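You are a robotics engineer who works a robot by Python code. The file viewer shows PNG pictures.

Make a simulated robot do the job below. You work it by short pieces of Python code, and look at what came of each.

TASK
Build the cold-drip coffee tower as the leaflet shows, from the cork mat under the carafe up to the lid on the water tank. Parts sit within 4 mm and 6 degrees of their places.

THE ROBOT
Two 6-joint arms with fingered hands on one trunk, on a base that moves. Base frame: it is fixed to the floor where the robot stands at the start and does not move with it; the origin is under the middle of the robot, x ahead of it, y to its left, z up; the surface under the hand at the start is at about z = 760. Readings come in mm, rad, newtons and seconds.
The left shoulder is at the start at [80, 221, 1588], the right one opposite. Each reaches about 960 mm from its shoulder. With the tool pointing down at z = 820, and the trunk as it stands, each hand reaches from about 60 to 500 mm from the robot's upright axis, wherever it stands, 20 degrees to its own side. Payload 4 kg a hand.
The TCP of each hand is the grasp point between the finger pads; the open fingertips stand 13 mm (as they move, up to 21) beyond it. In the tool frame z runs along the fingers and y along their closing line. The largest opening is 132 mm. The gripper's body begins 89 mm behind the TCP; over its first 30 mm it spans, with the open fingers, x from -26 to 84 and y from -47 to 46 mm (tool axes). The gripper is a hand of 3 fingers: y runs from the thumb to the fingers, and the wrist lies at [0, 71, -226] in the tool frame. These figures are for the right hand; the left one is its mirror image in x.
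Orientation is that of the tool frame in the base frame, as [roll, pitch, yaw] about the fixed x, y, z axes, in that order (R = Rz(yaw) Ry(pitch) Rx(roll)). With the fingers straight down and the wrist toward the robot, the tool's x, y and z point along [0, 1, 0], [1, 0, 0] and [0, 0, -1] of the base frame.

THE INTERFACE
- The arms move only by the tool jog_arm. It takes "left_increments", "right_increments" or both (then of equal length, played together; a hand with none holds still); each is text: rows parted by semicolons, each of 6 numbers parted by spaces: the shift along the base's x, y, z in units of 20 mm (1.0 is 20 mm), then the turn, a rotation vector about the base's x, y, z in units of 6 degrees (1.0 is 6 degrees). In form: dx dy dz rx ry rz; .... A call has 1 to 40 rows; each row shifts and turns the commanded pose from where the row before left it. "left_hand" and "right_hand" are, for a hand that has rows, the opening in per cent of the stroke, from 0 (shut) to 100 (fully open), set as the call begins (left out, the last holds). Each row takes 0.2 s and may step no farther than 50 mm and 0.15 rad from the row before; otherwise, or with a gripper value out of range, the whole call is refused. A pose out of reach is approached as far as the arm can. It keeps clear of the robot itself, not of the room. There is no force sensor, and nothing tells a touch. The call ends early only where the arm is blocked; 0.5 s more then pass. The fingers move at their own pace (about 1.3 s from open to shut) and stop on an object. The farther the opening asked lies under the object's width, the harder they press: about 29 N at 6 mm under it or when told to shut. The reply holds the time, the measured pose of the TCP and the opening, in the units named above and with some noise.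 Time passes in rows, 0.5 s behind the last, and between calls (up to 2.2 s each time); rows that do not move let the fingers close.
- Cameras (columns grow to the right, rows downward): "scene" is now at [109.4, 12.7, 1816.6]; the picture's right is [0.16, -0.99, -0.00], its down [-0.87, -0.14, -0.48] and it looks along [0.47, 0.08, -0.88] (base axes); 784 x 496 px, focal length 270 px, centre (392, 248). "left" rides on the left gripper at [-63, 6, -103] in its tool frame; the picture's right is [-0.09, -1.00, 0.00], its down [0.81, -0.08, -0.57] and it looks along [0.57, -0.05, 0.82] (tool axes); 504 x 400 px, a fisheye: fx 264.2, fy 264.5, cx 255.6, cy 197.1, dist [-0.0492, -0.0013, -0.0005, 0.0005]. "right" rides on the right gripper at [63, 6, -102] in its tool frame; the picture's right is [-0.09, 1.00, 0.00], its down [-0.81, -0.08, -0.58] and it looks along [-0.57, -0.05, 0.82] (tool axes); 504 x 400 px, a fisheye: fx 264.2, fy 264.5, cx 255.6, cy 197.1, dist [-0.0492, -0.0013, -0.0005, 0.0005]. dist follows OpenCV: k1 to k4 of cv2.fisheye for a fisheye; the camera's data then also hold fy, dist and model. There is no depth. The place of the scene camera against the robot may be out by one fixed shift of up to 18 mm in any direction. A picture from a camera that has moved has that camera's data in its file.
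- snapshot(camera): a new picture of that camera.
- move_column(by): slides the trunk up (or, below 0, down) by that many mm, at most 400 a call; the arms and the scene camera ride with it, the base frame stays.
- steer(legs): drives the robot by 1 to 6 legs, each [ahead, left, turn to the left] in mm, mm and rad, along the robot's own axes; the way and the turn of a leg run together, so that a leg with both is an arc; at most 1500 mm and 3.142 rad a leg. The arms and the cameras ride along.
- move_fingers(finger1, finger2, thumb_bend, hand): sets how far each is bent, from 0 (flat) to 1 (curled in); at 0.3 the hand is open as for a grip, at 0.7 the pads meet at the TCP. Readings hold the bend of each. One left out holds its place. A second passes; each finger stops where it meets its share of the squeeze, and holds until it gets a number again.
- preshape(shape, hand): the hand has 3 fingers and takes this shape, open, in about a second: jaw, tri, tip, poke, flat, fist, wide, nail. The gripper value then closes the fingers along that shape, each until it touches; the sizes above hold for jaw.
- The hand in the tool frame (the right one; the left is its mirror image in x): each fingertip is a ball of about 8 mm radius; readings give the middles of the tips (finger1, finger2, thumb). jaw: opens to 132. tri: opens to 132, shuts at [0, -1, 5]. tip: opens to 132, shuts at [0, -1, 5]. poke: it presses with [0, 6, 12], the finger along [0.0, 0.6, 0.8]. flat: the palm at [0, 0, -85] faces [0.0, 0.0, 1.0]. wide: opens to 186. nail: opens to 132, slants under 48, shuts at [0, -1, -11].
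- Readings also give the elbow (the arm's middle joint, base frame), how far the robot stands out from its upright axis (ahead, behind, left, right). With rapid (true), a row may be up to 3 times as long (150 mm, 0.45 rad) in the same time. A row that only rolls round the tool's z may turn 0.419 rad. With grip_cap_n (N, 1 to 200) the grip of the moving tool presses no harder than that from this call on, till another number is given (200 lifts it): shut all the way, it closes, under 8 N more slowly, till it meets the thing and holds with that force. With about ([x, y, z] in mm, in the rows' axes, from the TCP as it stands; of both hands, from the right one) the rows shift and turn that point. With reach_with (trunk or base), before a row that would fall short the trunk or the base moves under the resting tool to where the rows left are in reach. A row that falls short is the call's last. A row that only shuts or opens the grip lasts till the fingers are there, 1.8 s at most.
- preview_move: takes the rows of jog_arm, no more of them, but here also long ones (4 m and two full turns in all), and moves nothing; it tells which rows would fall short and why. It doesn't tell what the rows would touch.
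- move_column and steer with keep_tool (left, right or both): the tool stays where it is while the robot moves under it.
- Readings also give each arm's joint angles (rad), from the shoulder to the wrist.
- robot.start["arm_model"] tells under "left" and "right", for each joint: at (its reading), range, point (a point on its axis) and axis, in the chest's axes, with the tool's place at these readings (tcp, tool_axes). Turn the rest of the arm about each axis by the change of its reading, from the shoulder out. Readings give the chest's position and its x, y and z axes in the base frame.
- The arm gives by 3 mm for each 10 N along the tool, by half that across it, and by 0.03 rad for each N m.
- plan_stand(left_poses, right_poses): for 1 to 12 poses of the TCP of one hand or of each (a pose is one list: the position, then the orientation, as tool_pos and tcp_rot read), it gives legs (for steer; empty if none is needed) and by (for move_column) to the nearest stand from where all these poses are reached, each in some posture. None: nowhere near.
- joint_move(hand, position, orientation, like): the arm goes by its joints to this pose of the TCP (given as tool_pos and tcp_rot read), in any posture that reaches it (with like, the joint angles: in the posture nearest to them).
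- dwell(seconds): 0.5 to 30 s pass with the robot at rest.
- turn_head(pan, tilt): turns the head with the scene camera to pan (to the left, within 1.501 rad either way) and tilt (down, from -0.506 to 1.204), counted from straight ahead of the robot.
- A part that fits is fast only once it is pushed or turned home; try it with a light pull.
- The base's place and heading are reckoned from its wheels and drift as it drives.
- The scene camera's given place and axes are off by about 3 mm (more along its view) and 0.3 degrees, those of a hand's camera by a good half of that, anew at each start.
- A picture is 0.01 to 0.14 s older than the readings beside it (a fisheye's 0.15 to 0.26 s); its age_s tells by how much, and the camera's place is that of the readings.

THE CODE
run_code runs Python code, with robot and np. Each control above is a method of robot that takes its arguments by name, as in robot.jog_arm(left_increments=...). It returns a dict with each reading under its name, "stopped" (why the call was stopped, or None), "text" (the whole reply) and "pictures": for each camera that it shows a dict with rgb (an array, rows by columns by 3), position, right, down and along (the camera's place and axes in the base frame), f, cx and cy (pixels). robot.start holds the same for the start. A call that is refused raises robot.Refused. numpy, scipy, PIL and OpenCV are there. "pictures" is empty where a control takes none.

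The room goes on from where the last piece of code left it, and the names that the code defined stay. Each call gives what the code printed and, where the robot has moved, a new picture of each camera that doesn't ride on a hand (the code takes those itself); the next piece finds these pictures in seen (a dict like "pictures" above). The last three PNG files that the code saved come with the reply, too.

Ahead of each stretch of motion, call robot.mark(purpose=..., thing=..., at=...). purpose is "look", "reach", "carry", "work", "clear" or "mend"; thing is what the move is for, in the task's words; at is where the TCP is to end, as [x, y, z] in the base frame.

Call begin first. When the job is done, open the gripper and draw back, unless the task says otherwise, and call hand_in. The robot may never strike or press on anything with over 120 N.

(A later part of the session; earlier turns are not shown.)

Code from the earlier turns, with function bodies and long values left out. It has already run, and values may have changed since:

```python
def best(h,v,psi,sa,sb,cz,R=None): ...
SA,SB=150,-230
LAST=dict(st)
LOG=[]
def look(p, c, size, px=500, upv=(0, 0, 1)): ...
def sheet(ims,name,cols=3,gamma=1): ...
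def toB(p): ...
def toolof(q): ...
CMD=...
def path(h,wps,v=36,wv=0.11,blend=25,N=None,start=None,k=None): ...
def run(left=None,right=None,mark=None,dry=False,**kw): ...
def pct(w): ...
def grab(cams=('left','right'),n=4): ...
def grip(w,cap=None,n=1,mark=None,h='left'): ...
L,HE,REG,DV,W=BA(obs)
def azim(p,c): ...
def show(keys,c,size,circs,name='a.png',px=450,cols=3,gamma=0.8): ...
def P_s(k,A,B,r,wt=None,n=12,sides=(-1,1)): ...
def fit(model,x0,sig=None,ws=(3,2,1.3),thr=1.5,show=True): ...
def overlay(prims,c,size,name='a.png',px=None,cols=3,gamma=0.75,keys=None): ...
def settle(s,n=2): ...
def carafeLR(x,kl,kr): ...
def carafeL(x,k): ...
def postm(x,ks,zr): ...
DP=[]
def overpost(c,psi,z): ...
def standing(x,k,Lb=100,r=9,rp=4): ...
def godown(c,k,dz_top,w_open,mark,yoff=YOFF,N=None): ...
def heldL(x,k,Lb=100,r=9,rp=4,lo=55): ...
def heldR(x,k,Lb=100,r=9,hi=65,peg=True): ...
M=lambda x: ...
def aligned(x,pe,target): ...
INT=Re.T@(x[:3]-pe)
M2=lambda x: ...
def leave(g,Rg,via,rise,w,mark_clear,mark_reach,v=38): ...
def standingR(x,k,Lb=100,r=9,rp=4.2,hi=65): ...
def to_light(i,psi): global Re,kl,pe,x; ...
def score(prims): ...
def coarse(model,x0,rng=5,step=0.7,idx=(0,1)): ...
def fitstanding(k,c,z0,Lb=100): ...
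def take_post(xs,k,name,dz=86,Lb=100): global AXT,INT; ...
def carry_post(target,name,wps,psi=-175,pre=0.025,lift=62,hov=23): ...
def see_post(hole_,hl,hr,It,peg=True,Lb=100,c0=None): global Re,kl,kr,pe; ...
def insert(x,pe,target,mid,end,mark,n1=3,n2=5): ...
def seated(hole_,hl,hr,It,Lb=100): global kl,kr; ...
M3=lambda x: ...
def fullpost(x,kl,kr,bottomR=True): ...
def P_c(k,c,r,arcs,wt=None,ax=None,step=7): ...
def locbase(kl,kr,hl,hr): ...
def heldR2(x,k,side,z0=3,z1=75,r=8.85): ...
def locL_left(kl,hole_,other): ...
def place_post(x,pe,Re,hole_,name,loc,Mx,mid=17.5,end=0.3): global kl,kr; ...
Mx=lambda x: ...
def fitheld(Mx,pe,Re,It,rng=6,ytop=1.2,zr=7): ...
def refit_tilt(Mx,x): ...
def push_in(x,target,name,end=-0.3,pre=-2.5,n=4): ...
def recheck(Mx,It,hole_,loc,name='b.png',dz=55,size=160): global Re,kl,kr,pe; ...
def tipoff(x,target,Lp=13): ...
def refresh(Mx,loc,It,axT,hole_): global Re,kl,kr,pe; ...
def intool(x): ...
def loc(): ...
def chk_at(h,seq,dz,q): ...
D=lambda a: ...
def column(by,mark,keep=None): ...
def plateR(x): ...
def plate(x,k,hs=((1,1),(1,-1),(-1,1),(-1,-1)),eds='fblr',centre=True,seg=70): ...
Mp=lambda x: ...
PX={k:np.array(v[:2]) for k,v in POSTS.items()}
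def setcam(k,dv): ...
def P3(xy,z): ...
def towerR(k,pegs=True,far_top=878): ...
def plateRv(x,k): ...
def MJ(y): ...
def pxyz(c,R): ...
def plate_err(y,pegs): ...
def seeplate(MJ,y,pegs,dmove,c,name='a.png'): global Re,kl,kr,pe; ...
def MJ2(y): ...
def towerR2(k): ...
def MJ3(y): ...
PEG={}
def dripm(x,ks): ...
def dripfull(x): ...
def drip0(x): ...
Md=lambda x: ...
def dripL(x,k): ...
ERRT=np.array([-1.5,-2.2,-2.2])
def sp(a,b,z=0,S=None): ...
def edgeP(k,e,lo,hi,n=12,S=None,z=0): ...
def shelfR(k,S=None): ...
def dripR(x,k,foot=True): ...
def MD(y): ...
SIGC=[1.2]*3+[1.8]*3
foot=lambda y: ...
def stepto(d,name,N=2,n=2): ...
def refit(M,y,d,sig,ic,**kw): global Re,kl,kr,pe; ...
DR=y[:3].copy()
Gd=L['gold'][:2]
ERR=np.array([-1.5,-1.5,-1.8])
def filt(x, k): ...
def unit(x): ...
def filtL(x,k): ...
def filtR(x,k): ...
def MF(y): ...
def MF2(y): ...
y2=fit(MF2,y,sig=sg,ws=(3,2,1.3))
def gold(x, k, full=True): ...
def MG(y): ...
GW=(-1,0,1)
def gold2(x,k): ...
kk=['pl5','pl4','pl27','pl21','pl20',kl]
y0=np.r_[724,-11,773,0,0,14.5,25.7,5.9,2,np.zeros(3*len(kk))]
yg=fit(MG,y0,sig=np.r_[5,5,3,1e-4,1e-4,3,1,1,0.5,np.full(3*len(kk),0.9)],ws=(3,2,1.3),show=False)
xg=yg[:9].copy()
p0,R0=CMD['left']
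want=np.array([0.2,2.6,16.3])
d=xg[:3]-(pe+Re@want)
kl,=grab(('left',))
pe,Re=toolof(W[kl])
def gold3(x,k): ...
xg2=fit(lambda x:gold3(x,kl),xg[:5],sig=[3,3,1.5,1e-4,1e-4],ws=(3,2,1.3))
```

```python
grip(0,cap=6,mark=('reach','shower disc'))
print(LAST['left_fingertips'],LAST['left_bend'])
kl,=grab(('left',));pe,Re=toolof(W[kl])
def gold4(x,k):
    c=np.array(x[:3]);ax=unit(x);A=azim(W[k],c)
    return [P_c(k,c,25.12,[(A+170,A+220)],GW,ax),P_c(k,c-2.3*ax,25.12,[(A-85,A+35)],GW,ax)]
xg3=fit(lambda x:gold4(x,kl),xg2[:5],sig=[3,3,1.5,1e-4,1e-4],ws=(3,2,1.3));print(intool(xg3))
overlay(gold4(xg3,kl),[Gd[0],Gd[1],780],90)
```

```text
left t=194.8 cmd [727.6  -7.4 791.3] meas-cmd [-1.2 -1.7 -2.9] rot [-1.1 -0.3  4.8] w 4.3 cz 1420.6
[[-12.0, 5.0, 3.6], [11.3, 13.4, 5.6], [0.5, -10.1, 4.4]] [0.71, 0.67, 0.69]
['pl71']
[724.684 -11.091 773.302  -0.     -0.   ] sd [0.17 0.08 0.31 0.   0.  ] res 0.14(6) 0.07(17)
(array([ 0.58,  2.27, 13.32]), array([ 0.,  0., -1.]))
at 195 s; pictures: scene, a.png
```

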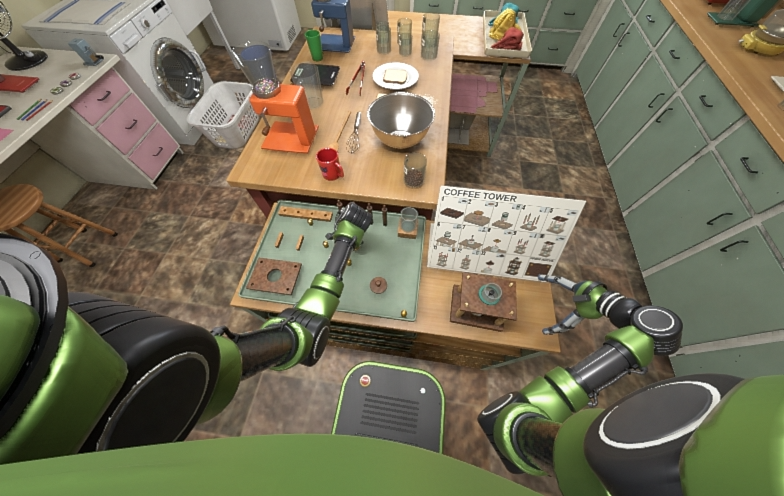

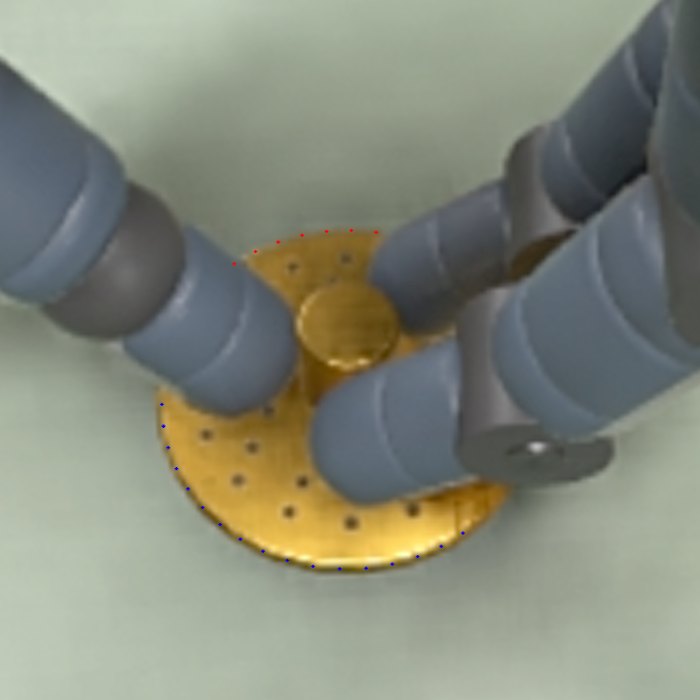

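```python
p0,R0=CMD['left'];Rt=D(-180)
INTG=np.array([0.8,2.5,14.0])
tgt=np.array([DR[0],DR[1],DR[2]+11.0]);pt=tgt-Rt@INTG-np.array([-2.0,-1.5,-2.5]);print(pt)
s=path('left',[(p0+[0,0,50],R0),([640,-230,pt[2]+14],D(-158)),(pt+[4,25,14],Rt),(pt+[0,0,8],Rt),(pt,Rt)],v=38,blend=20)
r=run(settle(s),mark=('carry','shower disc'))
kl,kr=grab();pe,Re=toolof(W[kl]);print(pe-CMD['left'][0],LAST['left_width'],LAST['left_fingertips']);setcam(kr,y2[11:17])
sheet([look(W[k],[DR[0],DR[1],940],100,700)[0] for k in (kl,kr)],'a.png',2,0.8)
```

```text
[ 558.27 -463.04  963.95]
left t=199.2 cmd [ 558.3 -463.   964. ] meas-cmd [-1.9 -1.2 -3.7] rot [ 2.  -4.6  6.2] w 2.4 cz 1420.1
['pl72', 'pr72']
[-1.16 -0.27 -3.35] 2.4 [[-11.5, 4.5, 4.6], [11.3, 13.4, 5.6], [0.0, -8.2, 3.9]]
at 199 s; pictures: scene, a.png
```

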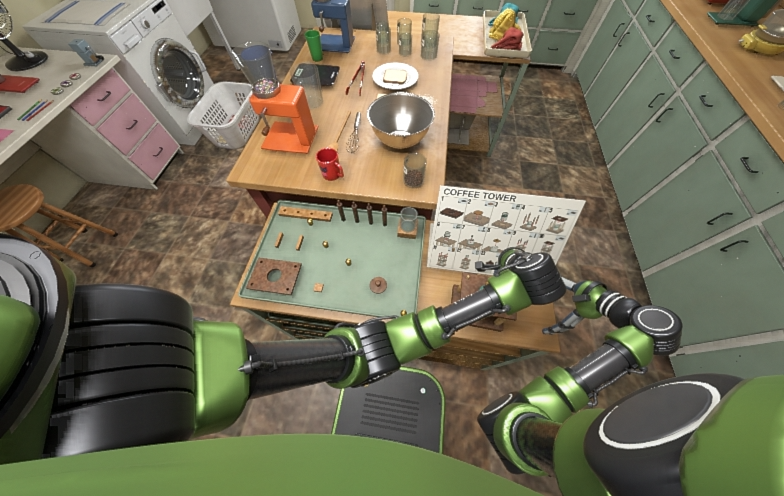

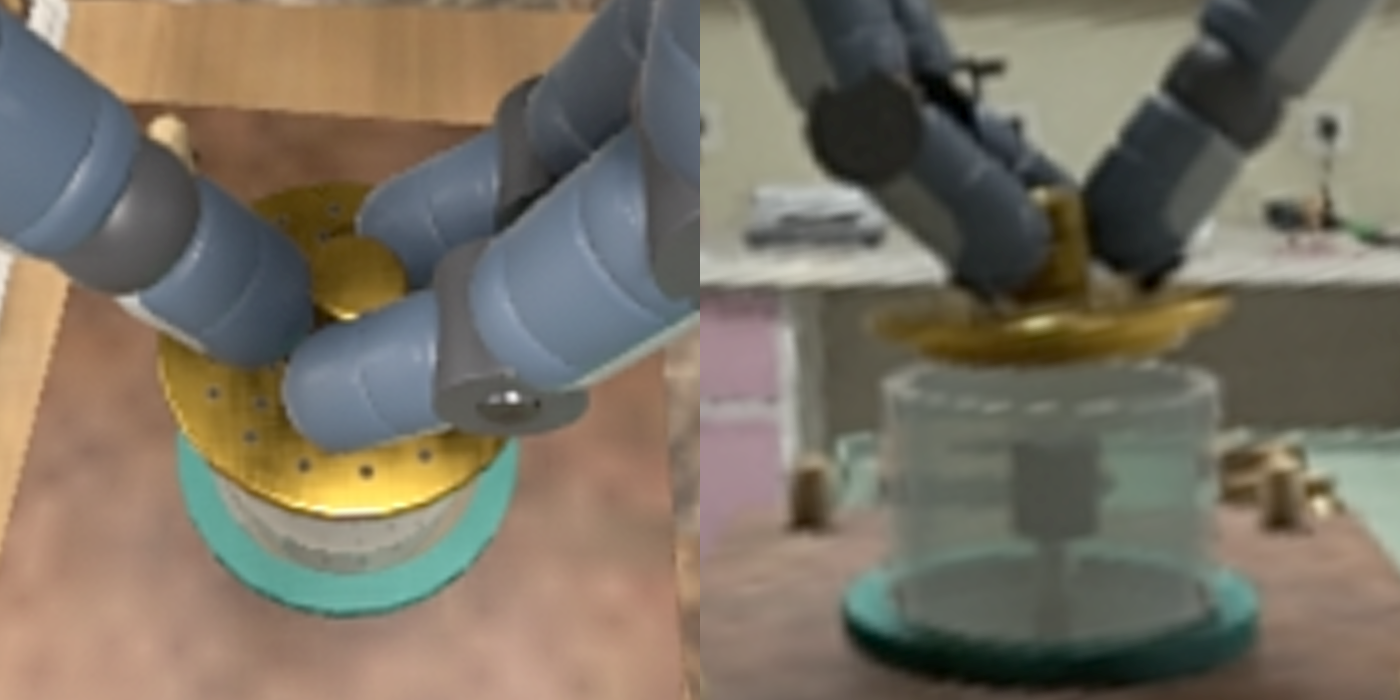

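```python
def goldL(x,k):
    c=np.array(x[:3]);ax=unit(x);A=azim(W[k],c)
    return [P_c(k,c,25.2,[(A+178,A+215)],GW,ax),P_c(k,c-2.3*ax,25.2,[(A-85,A+50)],GW,ax),P_c(k,c+14.2*ax,6.03,[(A-40,A+30)],(-1,-1,0),ax,step=15),P_c(k,c+14.2*ax,6.03,[(A+100,A+170)],GW,ax,step=15)]
def goldR(x,k,rb,hb_):
    c=np.array(x[:3]);ax=unit(x);A=azim(W[k],c)
    return [P_c(k,c-hb_*ax,rb,[(A-70,A+70)],GW,ax),P_s(k,c-0.5*ax,c-1.8*ax,25.2,GW,2),P_s(k,c-3.2*ax,c-(hb_-0.8)*ax,rb,GW,2),P_c(k,c,25.2,[(A+100,A+130),(A+230,A+260)],GW,ax),P_s(k,c+1*ax,c+6*ax,6.03,GW,4,sides=(1,))]
def MGo(y):
    setcam(kl,y[7:13]);setcam(kr,y[13:19]);A=azim(W[kl],DR[:3]);A2=azim(W[kr],DR[:3])
    return goldL(y,kl)+[P_c(kl,np.array(DR[:3])-[0,0,35.3],29.5,[(A-70,A+70)],(1,0,0)),edgeP(kl,'f',-10,70),edgeP(kl,'b',-10,70),edgeP(kl,'l',-50,50,12)]+goldR(y,kr,y[5],y[6])+towerR2(kr)+shelfR(kr)
y0=np.r_[DR[0],DR[1]+1,947,-0.06,0.06,19.8,6.3,np.zeros(6),y2[11:17]]
sigG=np.r_[3,3,3,0.1,0.1,1,1,SIGC,SIGC]
y=fit(MGo,y0,sig=sigG,ws=(3.5,2.5,2,1.3));overlay(MGo(y),[DR[0],DR[1],945],80)
pe,Re=toolof(W[kl]);print(pe-CMD['left'][0],intool(y));print('boss bottom',y[:3]-y[6]*unit(y)-DR[:3])
```

```text
[ 553.572 -464.26   947.014   -0.059   -0.022   19.046    5.89    -0.414   -0.285   -0.055    2.167   -2.2     -6.501    0.501   -0.521    2.367   -2.838    1.957   -1.91 ] sd [0.14 0.19 0.24 0.01 0.01 0.22 0.29 0.42 0.49 0.26 2.98 2.23 2.31 0.34 0.21 0.24 1.13 0.79 1.44] res -0.36(4) -0.39(16) 0.41(4) -0.44(4) -0.37(20) 0.23(10) 0.05(12) 0.55(12) -0.08(20) 0.21(4) -0.12(4) 1.04(7) 0.24(3) -0.17(13) -0.17(8) -0.01(8) -0.03(28) -0.09(28) -0.00(14) 0.23(14) -0.08(14) -0.12(9) -0.01(10) -0.11(4) -0.14(4)
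[-1.75 -0.38 -3.52] (array([ 0.91,  3.  , 13.41]), array([ 0.02,  0.06, -1.  ]))
boss bottom [0.14 1.21 4.68]
at 199 s; pictures: a.png
```

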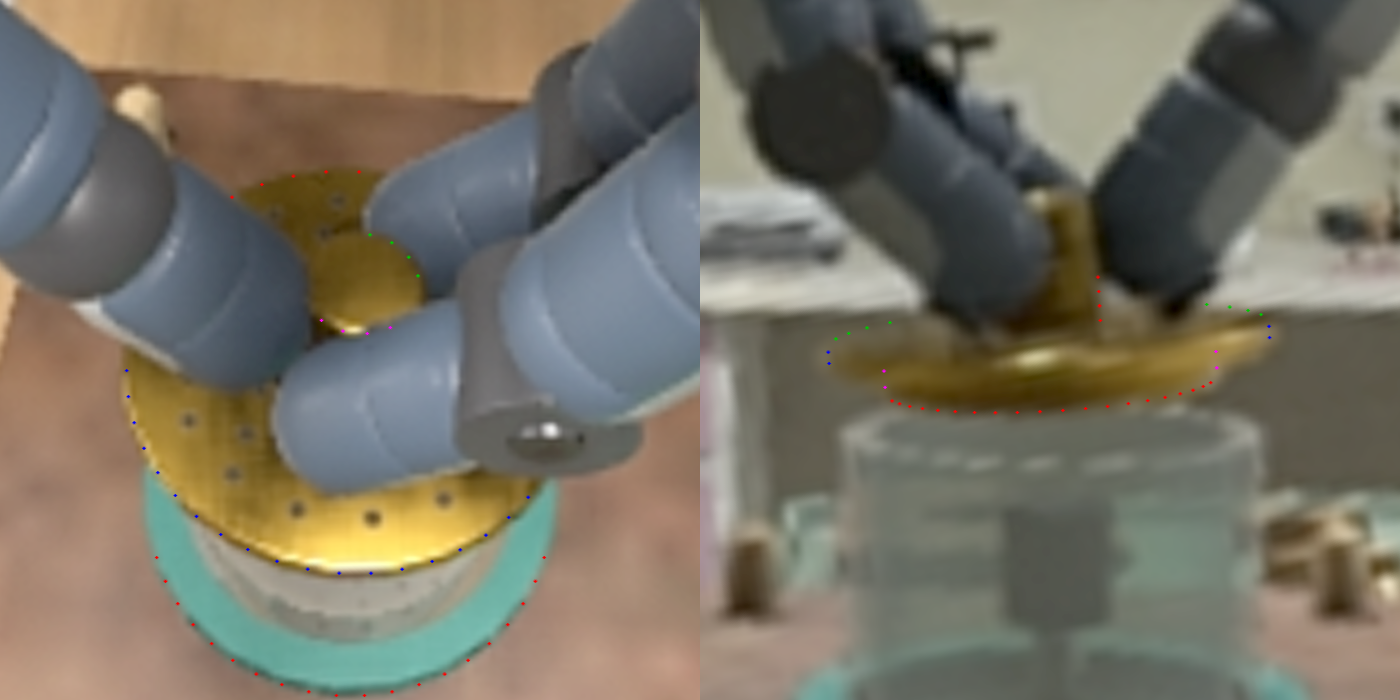

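```python
d=np.array([0,-0.5,-2.8]);stepto(d,'shower disc',N=1)
sigG2=sigG.copy();sigG2[5:7]=0.05;sigG2[3:5]=0.01
y=refit(MGo,y,d,sigG2,7);overlay(MGo(y),[DR[0],DR[1],945],80);print('boss bottom',y[:3]-y[6]*unit(y)-DR[:3],y[3:5])
```

```text
left t=199.9 cmd [ 558.3 -463.5  961.2] meas-cmd [-2.1 -1.6 -3. ] rot [ 2.  -4.6  6.2] w 2.4 cz 1420.1
['pl73', 'pr73']
tool [-1.86 -1.45 -3.72] in tool [ 0.89  2.98 13.46]
boss bottom [ 0.1  -0.35  1.63] [-0.07 -0.03]
at 200 s; pictures: scene, a.png
```

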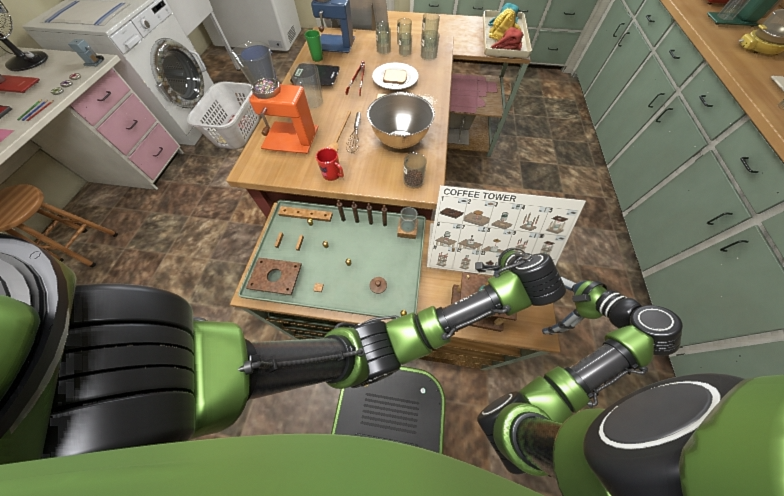

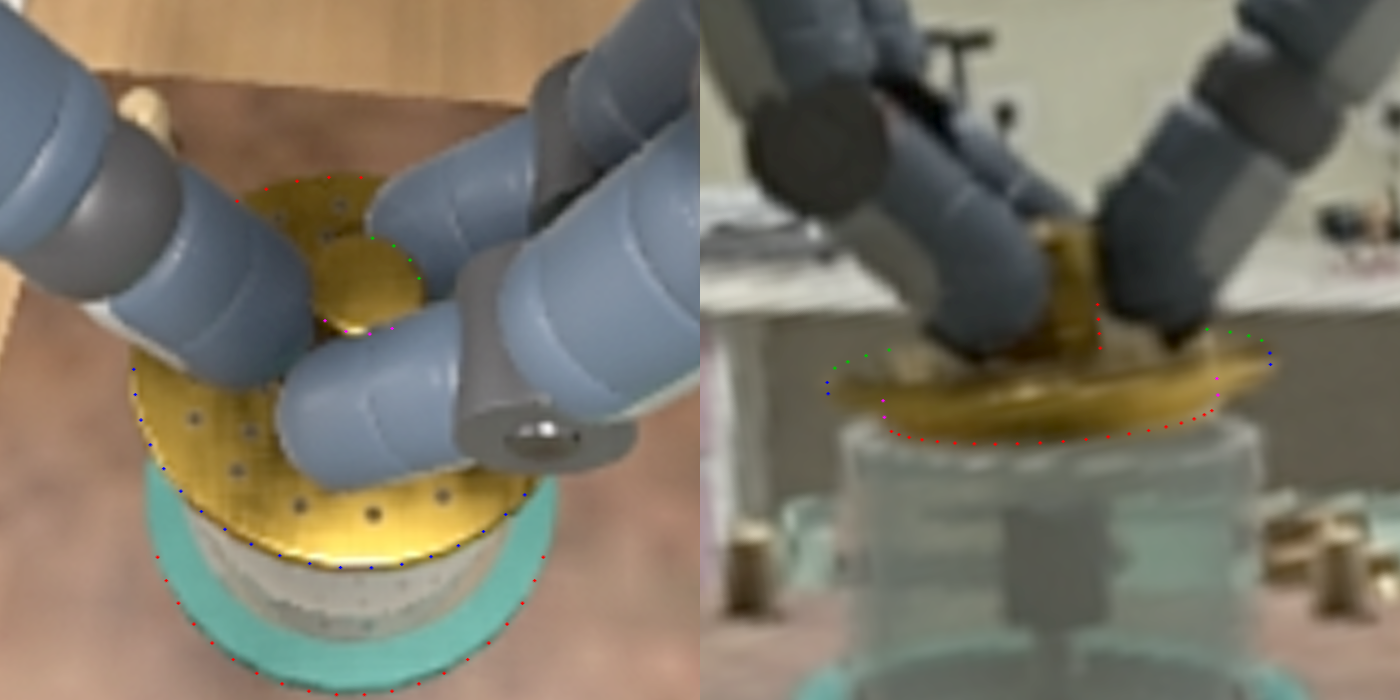

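```python
d=np.array([0,0.4,-4.6]);stepto(d,'shower disc',N=2,n=1)
grip(16,mark=('clear','shower disc'),n=2)
kl,kr=grab();y0=y.copy();y0[:5]=[DR[0],DR[1],DR[2]+2.3,0,0];y0[7:13]=0
sg=sigG2.copy();sg[3:5]=0.05
y=fit(MGo,y0,sig=sg,ws=(3,2,1.3));overlay(MGo(y),[DR[0],DR[1],940],80);print(y[:3]-DR[:3],y[3:5])
```

```text
left t=200.6 cmd [ 558.3 -463.1  956.6] meas-cmd [-3.  -2.5 -3.7] rot [ 2.  -2.6  6.2] w 2.4 cz 1420.1
left t=202.0 cmd [ 558.3 -463.1  956.6] meas-cmd [-3.2 -2.5 -4.1] rot [ 2.  -2.6  6.2] w 17.7 cz 1420.1
['pl74', 'pr74']
[ 553.318 -465.969  939.461   -0.002   -0.      19.073    5.274    0.711   -0.503   -0.405   -1.513   -0.906   -1.857    0.578   -0.199    2.228   -2.564    2.063   -1.347] sd [0.14 0.19 0.35 0.01 0.01 0.05 0.41 0.32 0.38 0.19 2.37 1.75 1.65 0.32 0.21 0.23 1.09 0.79 1.36] res 0.54(5) -0.23(17) 0.16(4) -0.92(4) -0.32(20) -0.37(11) -0.08(12) 0.55(12) 0.25(20) -0.42(4) 0.00(0) 1.22(8) 0.09(3) -0.22(13) -0.14(8) 0.02(8) -0.05(28) -0.13(28) -0.00(14) 0.21(14) -0.19(14) -0.05(10) 0.05(10) -0.08(4) -0.08(4)
[-0.46 -0.63  3.01] [-0. -0.]
at 202 s; pictures: scene, a.png
```

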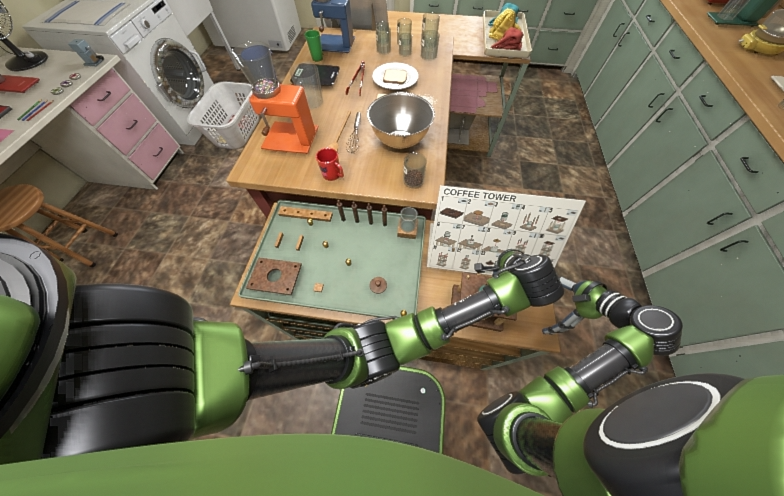

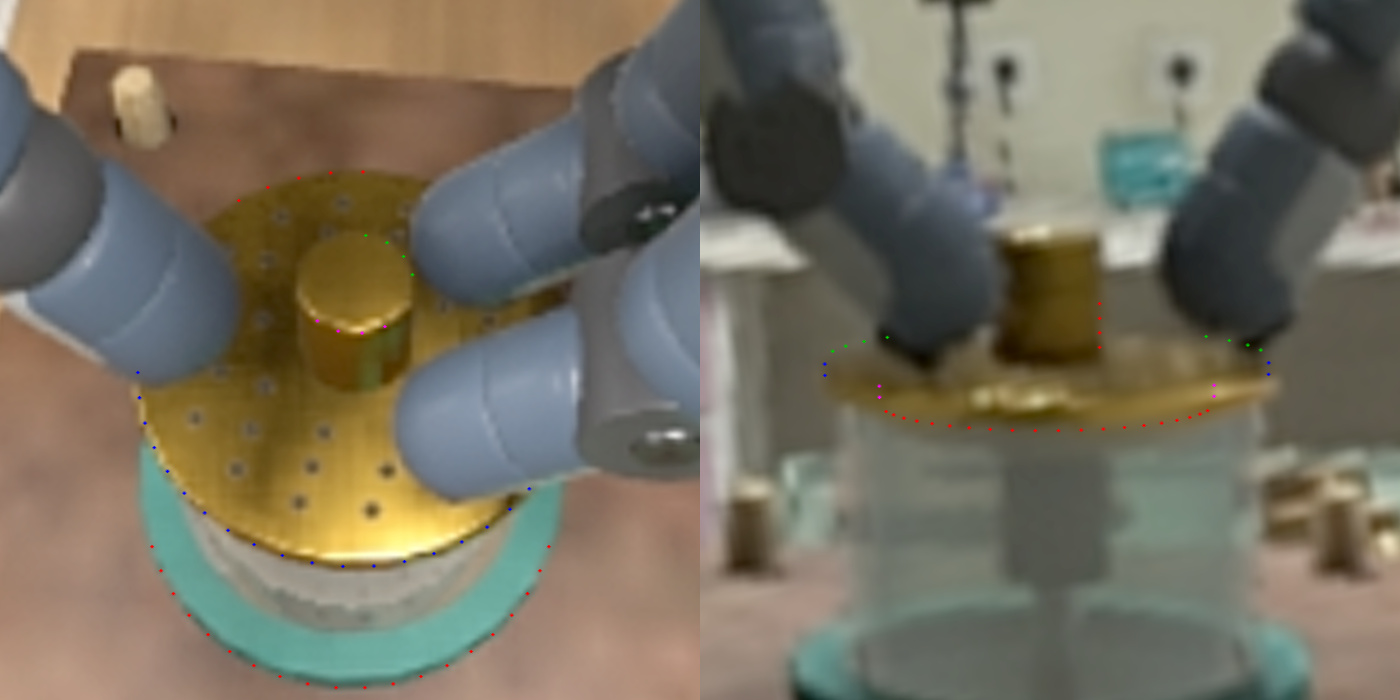

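```python
seen_=set()
for l in LOG:
    if l['left_width']<15:
        t=(l['left_shape'],round(l['left_width']),tuple(np.round(np.array(l['left_fingertips'])[:,1]).astype(int)))
        if t not in seen_: seen_.add(t);print(l['time'],l['left_shape'],l['left_width'],l['left_fingertips'],l['left_bend'])
print(DP,PX,ERR,ERRT)
show(['pl69','pl70','pl11','pl13','pl15','pl60'],[830,-80,830],170,[],'a.png',px=480)
```

```text
35.9 jaw 0.6 [[-11.8, 5.8, 3.4], [11.6, 5.7, 3.9], [-0.1, -6.7, 2.4]] [0.71, 0.71, 0.72]
58.8 jaw 9.0 [[-11.8, 13.2, 5.0], [12.1, 11.0, 4.1], [0.2, -12.8, 3.7]] [0.67, 0.68, 0.67]
64.6 jaw 9.4 [[-11.8, 12.1, 5.4], [12.1, 11.0, 4.1], [0.2, -12.8, 3.7]] [0.68, 0.68, 0.67]
67.1 jaw 9.6 [[-11.8, 12.1, 5.4], [12.1, 11.0, 4.1], [-0.1, -12.0, 3.2]] [0.68, 0.69, 0.67]
77.4 jaw 10.1 [[-12.0, 12.7, 4.1], [12.7, 13.3, 4.6], [-0.1, -13.2, 4.5]] [0.68, 0.67, 0.67]
83.6 jaw 10.0 [[-12.1, 11.5, 4.8], [12.7, 13.3, 4.6], [0.0, -13.2, 2.4]] [0.68, 0.67, 0.67]
85.5 jaw 10.0 [[-12.5, 11.0, 4.4], [11.8, 11.3, 5.3], [0.0, -13.2, 2.4]] [0.69, 0.68, 0.67]
95.8 jaw 12.2 [[-12.7, 14.4, 4.4], [12.3, 13.9, 4.7], [-0.6, -11.1, 2.8]] [0.66, 0.67, 0.68]
101.1 jaw 10.5 [[-12.0, 13.8, 4.6], [12.2, 12.3, 4.3], [0.2, -10.9, 4.0]] [0.67, 0.67, 0.68]
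115.1 jaw 10.5 [[-12.1, 9.5, 5.0], [12.2, 13.6, 4.3], [-0.3, -12.6, 3.0]] [0.69, 0.67, 0.67]
121.7 jaw 10.4 [[-12.8, 8.7, 4.2], [12.2, 13.6, 4.3], [-0.3, -12.6, 3.0]] [0.7, 0.67, 0.67]
122.8 jaw 10.6 [[-12.8, 8.7, 4.2], [11.6, 12.2, 4.1], [-0.3, -12.6, 3.0]] [0.7, 0.67, 0.67]
124.5 jaw 12.2 [[-12.8, 8.7, 4.2], [12.2, 12.6, 2.7], [-0.3, -12.6, 3.0]] [0.7, 0.69, 0.66]
128.7 jaw 11.4 [[-11.8, 9.7, 3.8], [11.9, 11.8, 4.6], [-0.3, -12.6, 3.0]] [0.7, 0.68, 0.66]
177.5 tri 2.8 [[-11.3, 8.2, 5.0], [12.7, 9.0, 4.5], [-0.2, -10.1, 4.3]] [0.7, 0.7, 0.69]
186.8 tri 12.7 [[-12.3, 13.2, 5.4], [11.7, 12.8, 5.6], [0.0, -14.4, 3.6]] [0.67, 0.67, 0.66]
187.7 tri 12.0 [[-12.0, 12.6, 5.3], [11.7, 12.8, 5.6], [0.0, -14.4, 3.6]] [0.67, 0.67, 0.66]
194.8 tri 4.3 [[-12.0, 5.0, 3.6], [11.3, 13.4, 5.6], [0.5, -10.1, 4.4]] [0.71, 0.67, 0.69]
199.2 tri 2.4 [[-11.5, 4.5, 4.6], [11.3, 13.4, 5.6], [0.0, -8.2, 3.9]] [0.71, 0.67, 0.71]
[array([ 831.63, -110.57]), array([829.41, -55.2 ]), array([828.69,  -0.42]), array([828.24,  54.42])] {'H3': array([ 593.38, -528.79]), 'H2': array([ 508.55, -525.  ]), 'H4': array([ 597.55, -404.55]), 'H1': array([ 513.24, -400.87])} [-1.5 -1.5 -1.8] [-1.5 -2.2 -2.2]
at 202 s; pictures: a.png
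```

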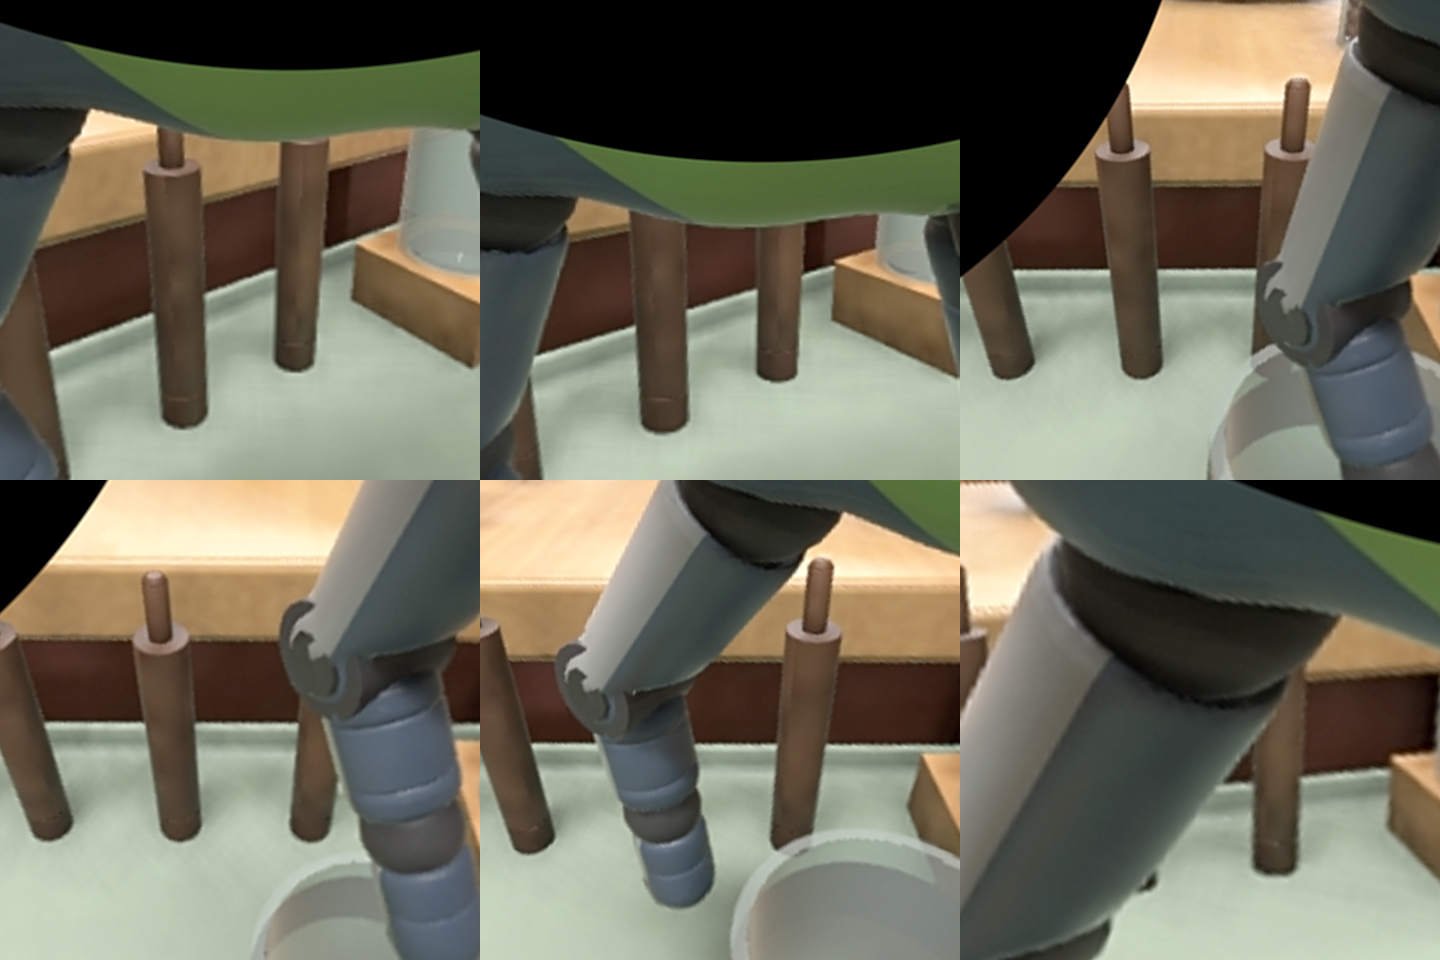

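```python
def dpost(c,k,Lb,r=8.85,Lp=22):
    c=np.array(c[:3]);A=azim(W[k],c)
    return [P_s(k,c+[0,0,4],c+[0,0,40],r,(1,1,1),10),P_c(k,c,r,[(A-60,A+60)],(1,1,1),None,12),P_c(k,c+[0,0,Lb],r,[(A-60,A+60)],(-1,-1,-1),None,12),P_s(k,c+[0,0,Lb+7],c+[0,0,Lb+17],4,(1,1,1),5)]
for i,kk in ((1,['pl69','pl11','pl13']),(0,['pl15','pl16']),(3,['pl69'])):
    def MP(y):
        o=[]
        for j,k in enumerate(kk): o+=dpost(y[:3]+y[5+3*j:8+3*j],k,y[3],y[4])
        return o
    y=fit(MP,np.r_[DP[i],767.7,100,8.85,np.zeros(3*len(kk))],sig=np.r_[3,3,0.7,3,0.3,np.full(3*len(kk),0.8)],ws=(3,2,1.3),show=False);print(i,y)
    if i==1: overlay(MP(y),[*DP[i],825],150,px=500)
```

```text
1 [830.32 -54.16 767.34 100.47   8.71  -2.63   1.45   0.24   0.05  -1.18   0.15   3.69   0.03  -5.32]
0 [ 833.2  -110.06  767.09   98.73    8.81    0.01    0.07   -2.01    0.09   -0.03    0.14]
3 [828.02  55.51 766.91 100.92   8.77  -0.02   0.07  -1.33]
at 202 s; pictures: a.png
```

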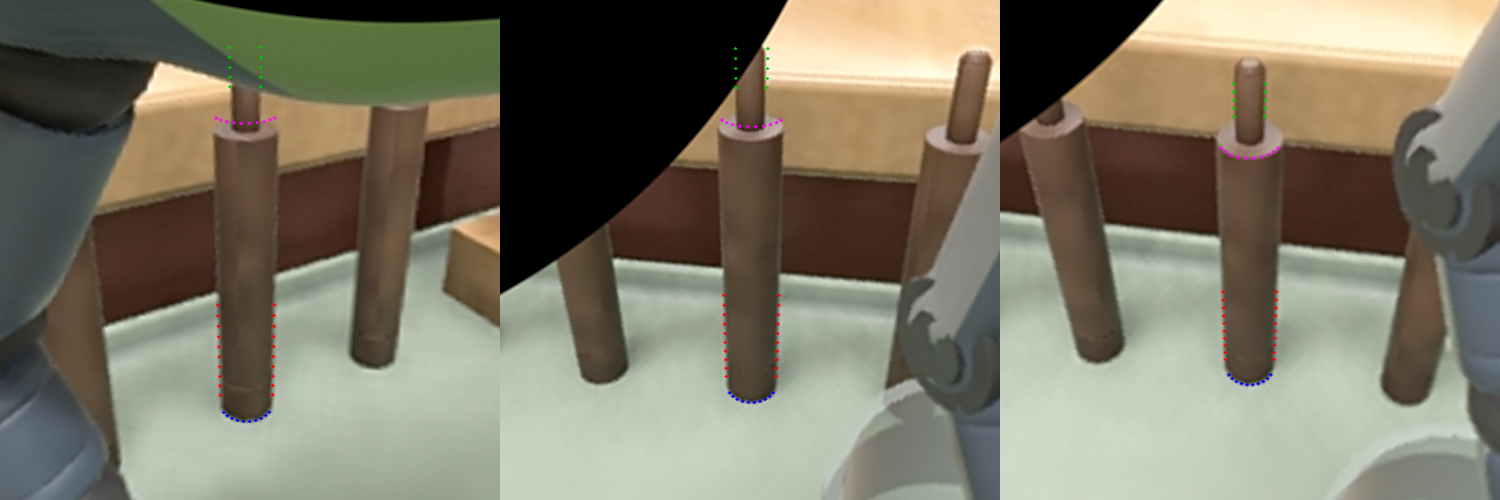

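```python
def dpost(c,k,Lb,r=8.85,peg=True):
    c=np.array(c[:3]);A=azim(W[k],c)
    return [P_s(k,c+[0,0,4],c+[0,0,40],r,(1,1,1),10),P_c(k,c,r,[(A-60,A+60)],(1,1,1),None,12),P_c(k,c+[0,0,Lb],r,[(A-60,A+60)],(-1,-1,-1),None,12),P_s(k,c+[0,0,Lb-12],c+[0,0,Lb-2],r,(1,1,1),5)]
pr_=[]
for i,kk in ((1,['pl69','pl11','pl13']),(0,['pl15','pl16']),(3,['pl69'])):
    def MP(y):
        o=[]
        for j,k in enumerate(kk): o+=dpost(y[:3]+y[5+3*j:8+3*j],k,y[3],y[4])
        return o
    y=fit(MP,np.r_[DP[i],767.7,96,8.85,np.zeros(3*len(kk))],sig=np.r_[3,3,0.7,3,0.3,np.full(3*len(kk),0.8)],ws=(3,2,1.3),show=False);print(i,y)
    if i==1: overlay(MP(y),[*DP[i],825],150,px=500)
    else: overlay(MP(y),[*DP[i],825],150,px=500,name='b.png' if i==0 else 'c.png')
```

```text
1 [830.12 -54.64 767.17  97.3    8.71  -0.6    0.9   -1.71   0.87  -0.54  -0.51  -0.06  -0.11   0.93]
0 [ 831.77 -109.83  767.73   97.75    8.77   -0.06    0.08   -0.95    0.07   -0.03    1.15]
3 [826.33  55.23 767.58  96.14   8.69  -0.12   0.06  -0.16]
at 202 s; pictures: a.png, b.png, c.png
```

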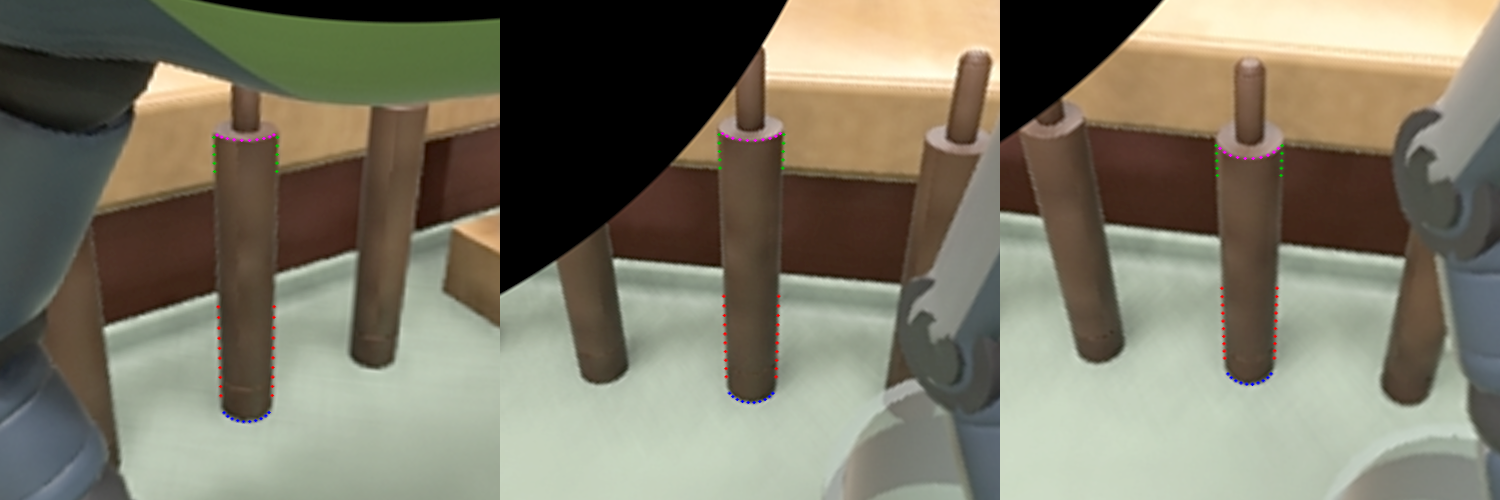

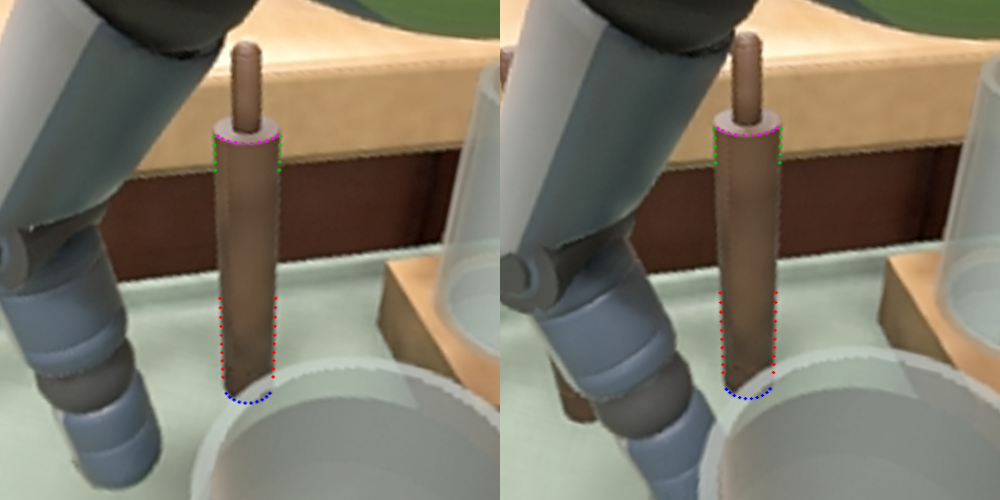

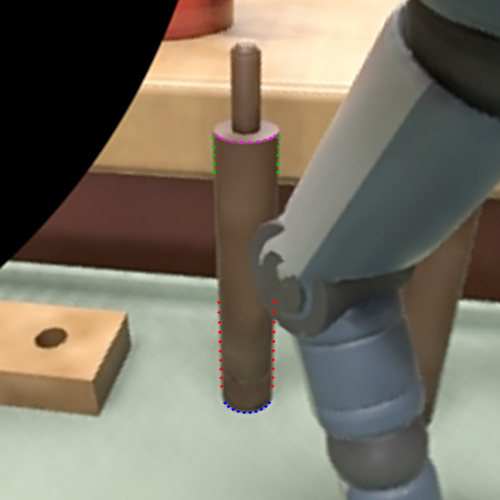

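```python
DP=[np.array(p) for p in [(831.0,-110.0),(829.8,-54.8),(828.4,0.1),(827.2,55.1)]];LD=97.0
cz=LAST['chest position'][2]
for i,c in enumerate(DP): print(i,[(ps,round(best('left',(*c,851),ps,SA-6,SB,cz)[0],2),round(best('left',(*c,910),ps,SA-6,SB,cz)[0],2)) for ps in (-120,-135,-145,-155)])
for n in PX: print(n,[(ps,[round(best('left',(*PX[n],z),ps,SA-6,SB,cz)[0],2) for z in (982,1010,1050)]) for ps in (-170,-175,-182)])
print(PEG)
kr_='pr74';show([kr_,'pr72'],[553,-470,905],150,[(P3(PX[n],912),4) for n in PX],'a.png',px=700)
```

```text
0 [(-120, np.float64(0.66), np.float64(0.51)), (-135, np.float64(0.79), np.float64(0.64)), (-145, np.float64(0.86), np.float64(0.73)), (-155, np.float64(0.66), np.float64(0.57))]
1 [(-120, np.float64(0.69), np.float64(0.54)), (-135, np.float64(0.82), np.float64(0.67)), (-145, np.float64(0.75), np.float64(0.66)), (-155, np.float64(0.55), np.float64(0.47))]
2 [(-120, np.float64(0.73), np.float64(0.58)), (-135, np.float64(0.84), np.float64(0.71)), (-145, np.float64(0.64), np.float64(0.56)), (-155, np.float64(0.43), np.float64(0.37))]
3 [(-120, np.float64(0.78), np.float64(0.63)), (-135, np.float64(0.74), np.float64(0.65)), (-145, np.float64(0.54), np.float64(0.46)), (-155, np.float64(0.31), np.float64(0.26))]
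H3 [(-170, [np.float64(0.45), np.float64(0.39), np.float64(0.32)]), (-175, [np.float64(0.49), np.float64(0.43), np.float64(0.35)]), (-182, [np.float64(0.54), np.float64(0.48), np.float64(0.41)])]
H2 [(-170, [np.float64(0.3), np.float64(0.25), np.float64(0.17)]), (-175, [np.float64(0.34), np.float64(0.29), np.float64(0.21)]), (-182, [np.float64(0.4), np.float64(0.35), np.float64(0.27)])]
H4 [(-170, [np.float64(0.36), np.float64(0.3), np.float64(0.22)]), (-175, [np.float64(0.4), np.float64(0.34), np.float64(0.26)]), (-182, [np.float64(0.45), np.float64(0.39), np.float64(0.3)])]
H1 [(-170, [np.float64(0.23), np.float64(0.17), np.float64(0.09)]), (-175, [np.float64(0.28), np.float64(0.22), np.float64(0.13)]), (-182, [np.float64(0.34), np.float64(0.27), np.float64(0.18)])]
{'H3': array([ 593.72, -528.27,  913.52]), 'H2': array([ 508.71, -523.89,  915.68]), 'H4': array([ 598.51, -404.13,  911.42]), 'H1': array([ 513.29, -400.44,  912.11])}
at 202 s; pictures: a.png
```

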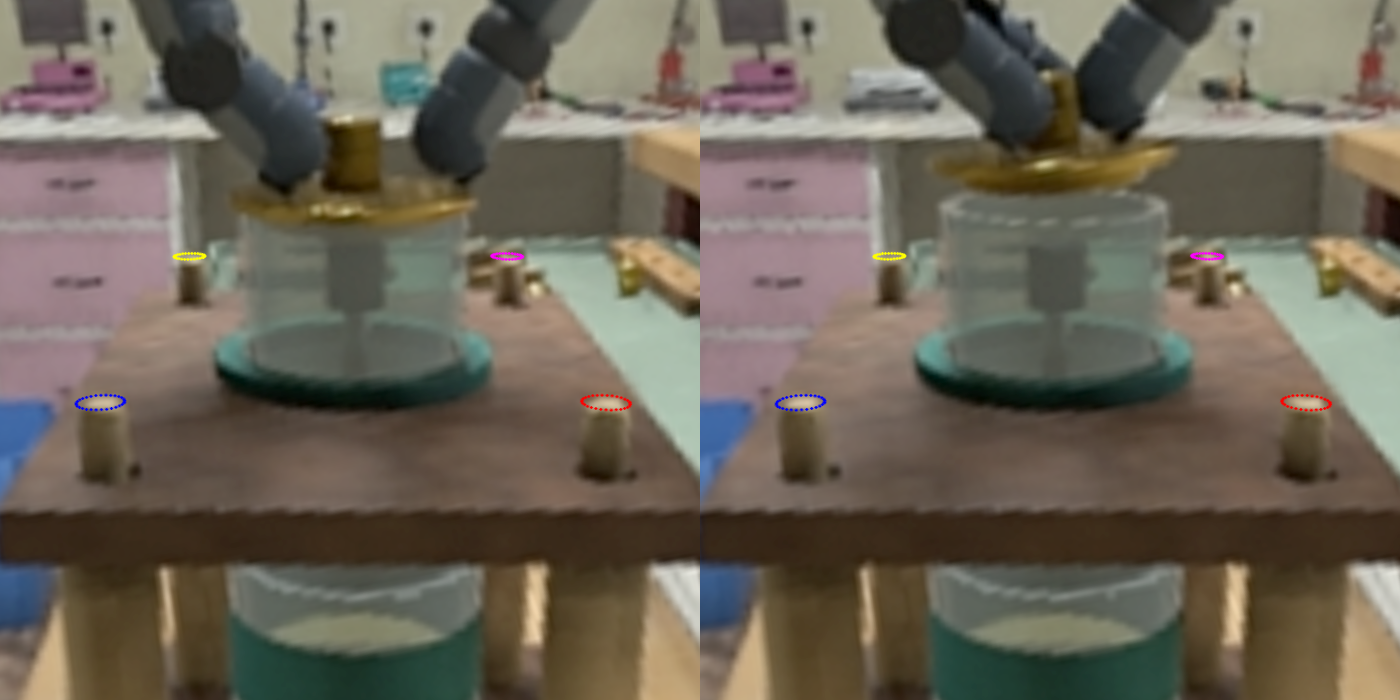

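```python
p0,R0=CMD['left']
run(path('left',[(p0+[0,0,28],R0)],N=2),mark=('clear','shower disc'))
pg,Rg=overpost(DP[0],-145,908)
s=path('left',[([670,-270,985],D(-163)),(pg+[-10,-10,35],Rg),(pg,Rg)],v=40,blend=22)
r=run(settle(s),mark=('reach','dark post'),left_hand=pct(50))
kl,=grab(('left',));xs=fitstanding(kl,DP[0],767.6,LD);print(xs)
```

```text
left t=202.9 cmd [ 558.3 -463.1  984.6] meas-cmd [-1.  -3.3 -2.1] rot [ 2.  -4.6  6.2] w 17.7 cz 1420.1
left t=206.4 cmd [ 833.7 -107.6  909.8] meas-cmd [-1.3 -2.  -4. ] rot [-0.7 -2.5  2.4] w 51.0 cz 1420.5
['pl75']
[ 834.157 -110.274  765.878] sd [0.11 0.13 0.47] res 0.12(28) 0.10(19) 0.21(12) -0.07(17) 0.19(12)
in tool [  2.05  -1.63 142.59] [-2.04 -1.66 -1.33]
[ 834.16 -110.27  765.88]
at 206 s; pictures: scene, a.png
```

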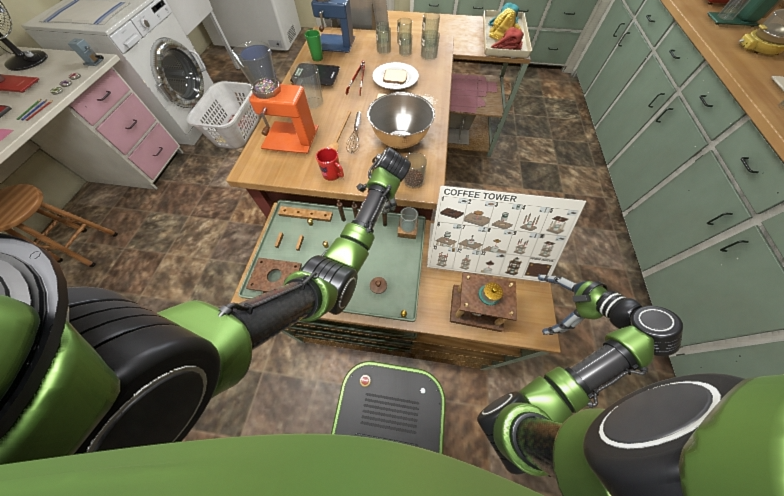

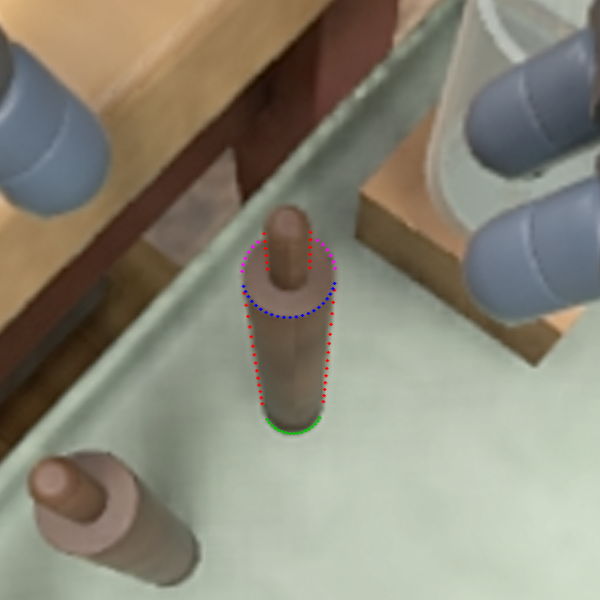

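```python
def dheldL(x,k,lo=35):
    c=np.array(x[:3]);ax=unit(x);A=azim(W[k],c)
    return [P_s(k,c+ax*3,c+ax*lo,8.85,None,14),P_c(k,c,8.85,[(A-65,A+65)],None,ax,10),P_c(k,c+ax*LD,8.85,[(A-70,A+70),(A+90,A+130),(A-130,A-90)],None,ax,10),P_s(k,c+ax*(LD+8),c+ax*(LD+18),4,None,5)]
def down_post(xs,k,dz=83):
    global kl,pe,Re
    pe,Re=toolof(W[k]);t=np.array(xs[:3])+[0,0,dz]-Re[:,1]*1.6*np.array([1,1,0]);d=t-pe;p0,R0=CMD['left']
    s=path('left',[(p0+d*[1,1,0.3],R0),(p0+d,R0)],blend=6,v=30)
    run(settle(s,1),mark=('reach','dark post'),left_hand=pct(32))
    kl,=grab(('left',));pe,Re=toolof(W[kl]);Mx=lambda x:dheldL(x,kl,60)
    x=fit(Mx,[*(pe+Re@[0,1.6,dz]),0,0],sig=[3,3,1.5,1e-4,1e-4],ws=(4,2.5,1.3));overlay(Mx(x),pe+[0,0,-20],130,px=600)
    print('grip point in tool',Re.T@(x[:3]+[0,0,dz-5]-pe),'bottom',Re.T@(x[:3]-pe));return x
xs=down_post(xs,kl)
```

```text
left t=207.9 cmd [ 837.5 -107.7  850.2] meas-cmd [-1.6 -2.7 -3.8] rot [-1.5 -3.   1.4] w 33.6 cz 1420.5
['pl76']
[ 832.656 -109.388  766.153    0.       0.   ] sd [0.08 0.1  0.23 0.   0.  ] res 0.02(28) -0.01(13) -0.00(21) -0.12(9)
grip point in tool [-0.9   2.29  2.9 ] bottom [-1.09  2.27 80.9 ]
at 208 s; pictures: scene, a.png
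```

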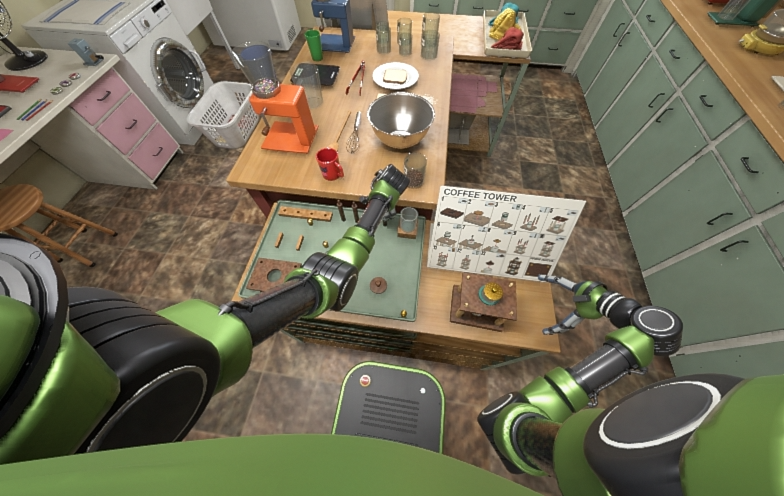

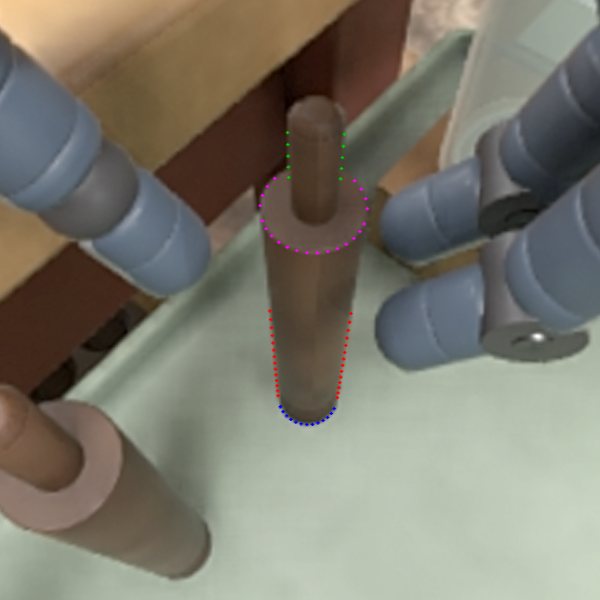

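```python
def close_post(xs):
    global INT,AXT,kl,pe,Re
    grip(0,cap=10,n=2,mark=('reach','dark post'));print(LAST['left_fingertips']);assert 5<LAST['left_width']<14
    kl,=grab(('left',));pe,Re=toolof(W[kl]);Mx=lambda x:dheldL(x,kl,35)
    x=fit(Mx,xs,sig=[3,3,1,.05,.05],ws=(3,2,1.3));overlay(Mx(x),pe+[0,0,-20],130,px=600)
    INT=Re.T@(x[:3]-pe);AXT=Re.T@[x[3],x[4],1];print('in tool',INT,AXT*1000);return x
xh=close_post(xs)
```

```text
left t=209.5 cmd [ 837.5 -107.7  850.2] meas-cmd [-1.8 -2.6 -4.2] rot [-1.5 -3.   2.4] w 9.5 cz 1420.5
[[-11.7, 14.3, 5.0], [11.5, 14.5, 4.9], [0.9, -11.4, 3.6]]
['pl77']
[ 833.002 -109.398  767.829   -0.012   -0.005] sd [0.11 0.12 0.48 0.   0.  ] res -0.01(25) 0.05(13) -0.03(14) -0.28(3)
in tool [-0.69  1.83 78.81] [   -0.72    13.16 -1000.  ]
at 210 s; pictures: scene, a.png
```

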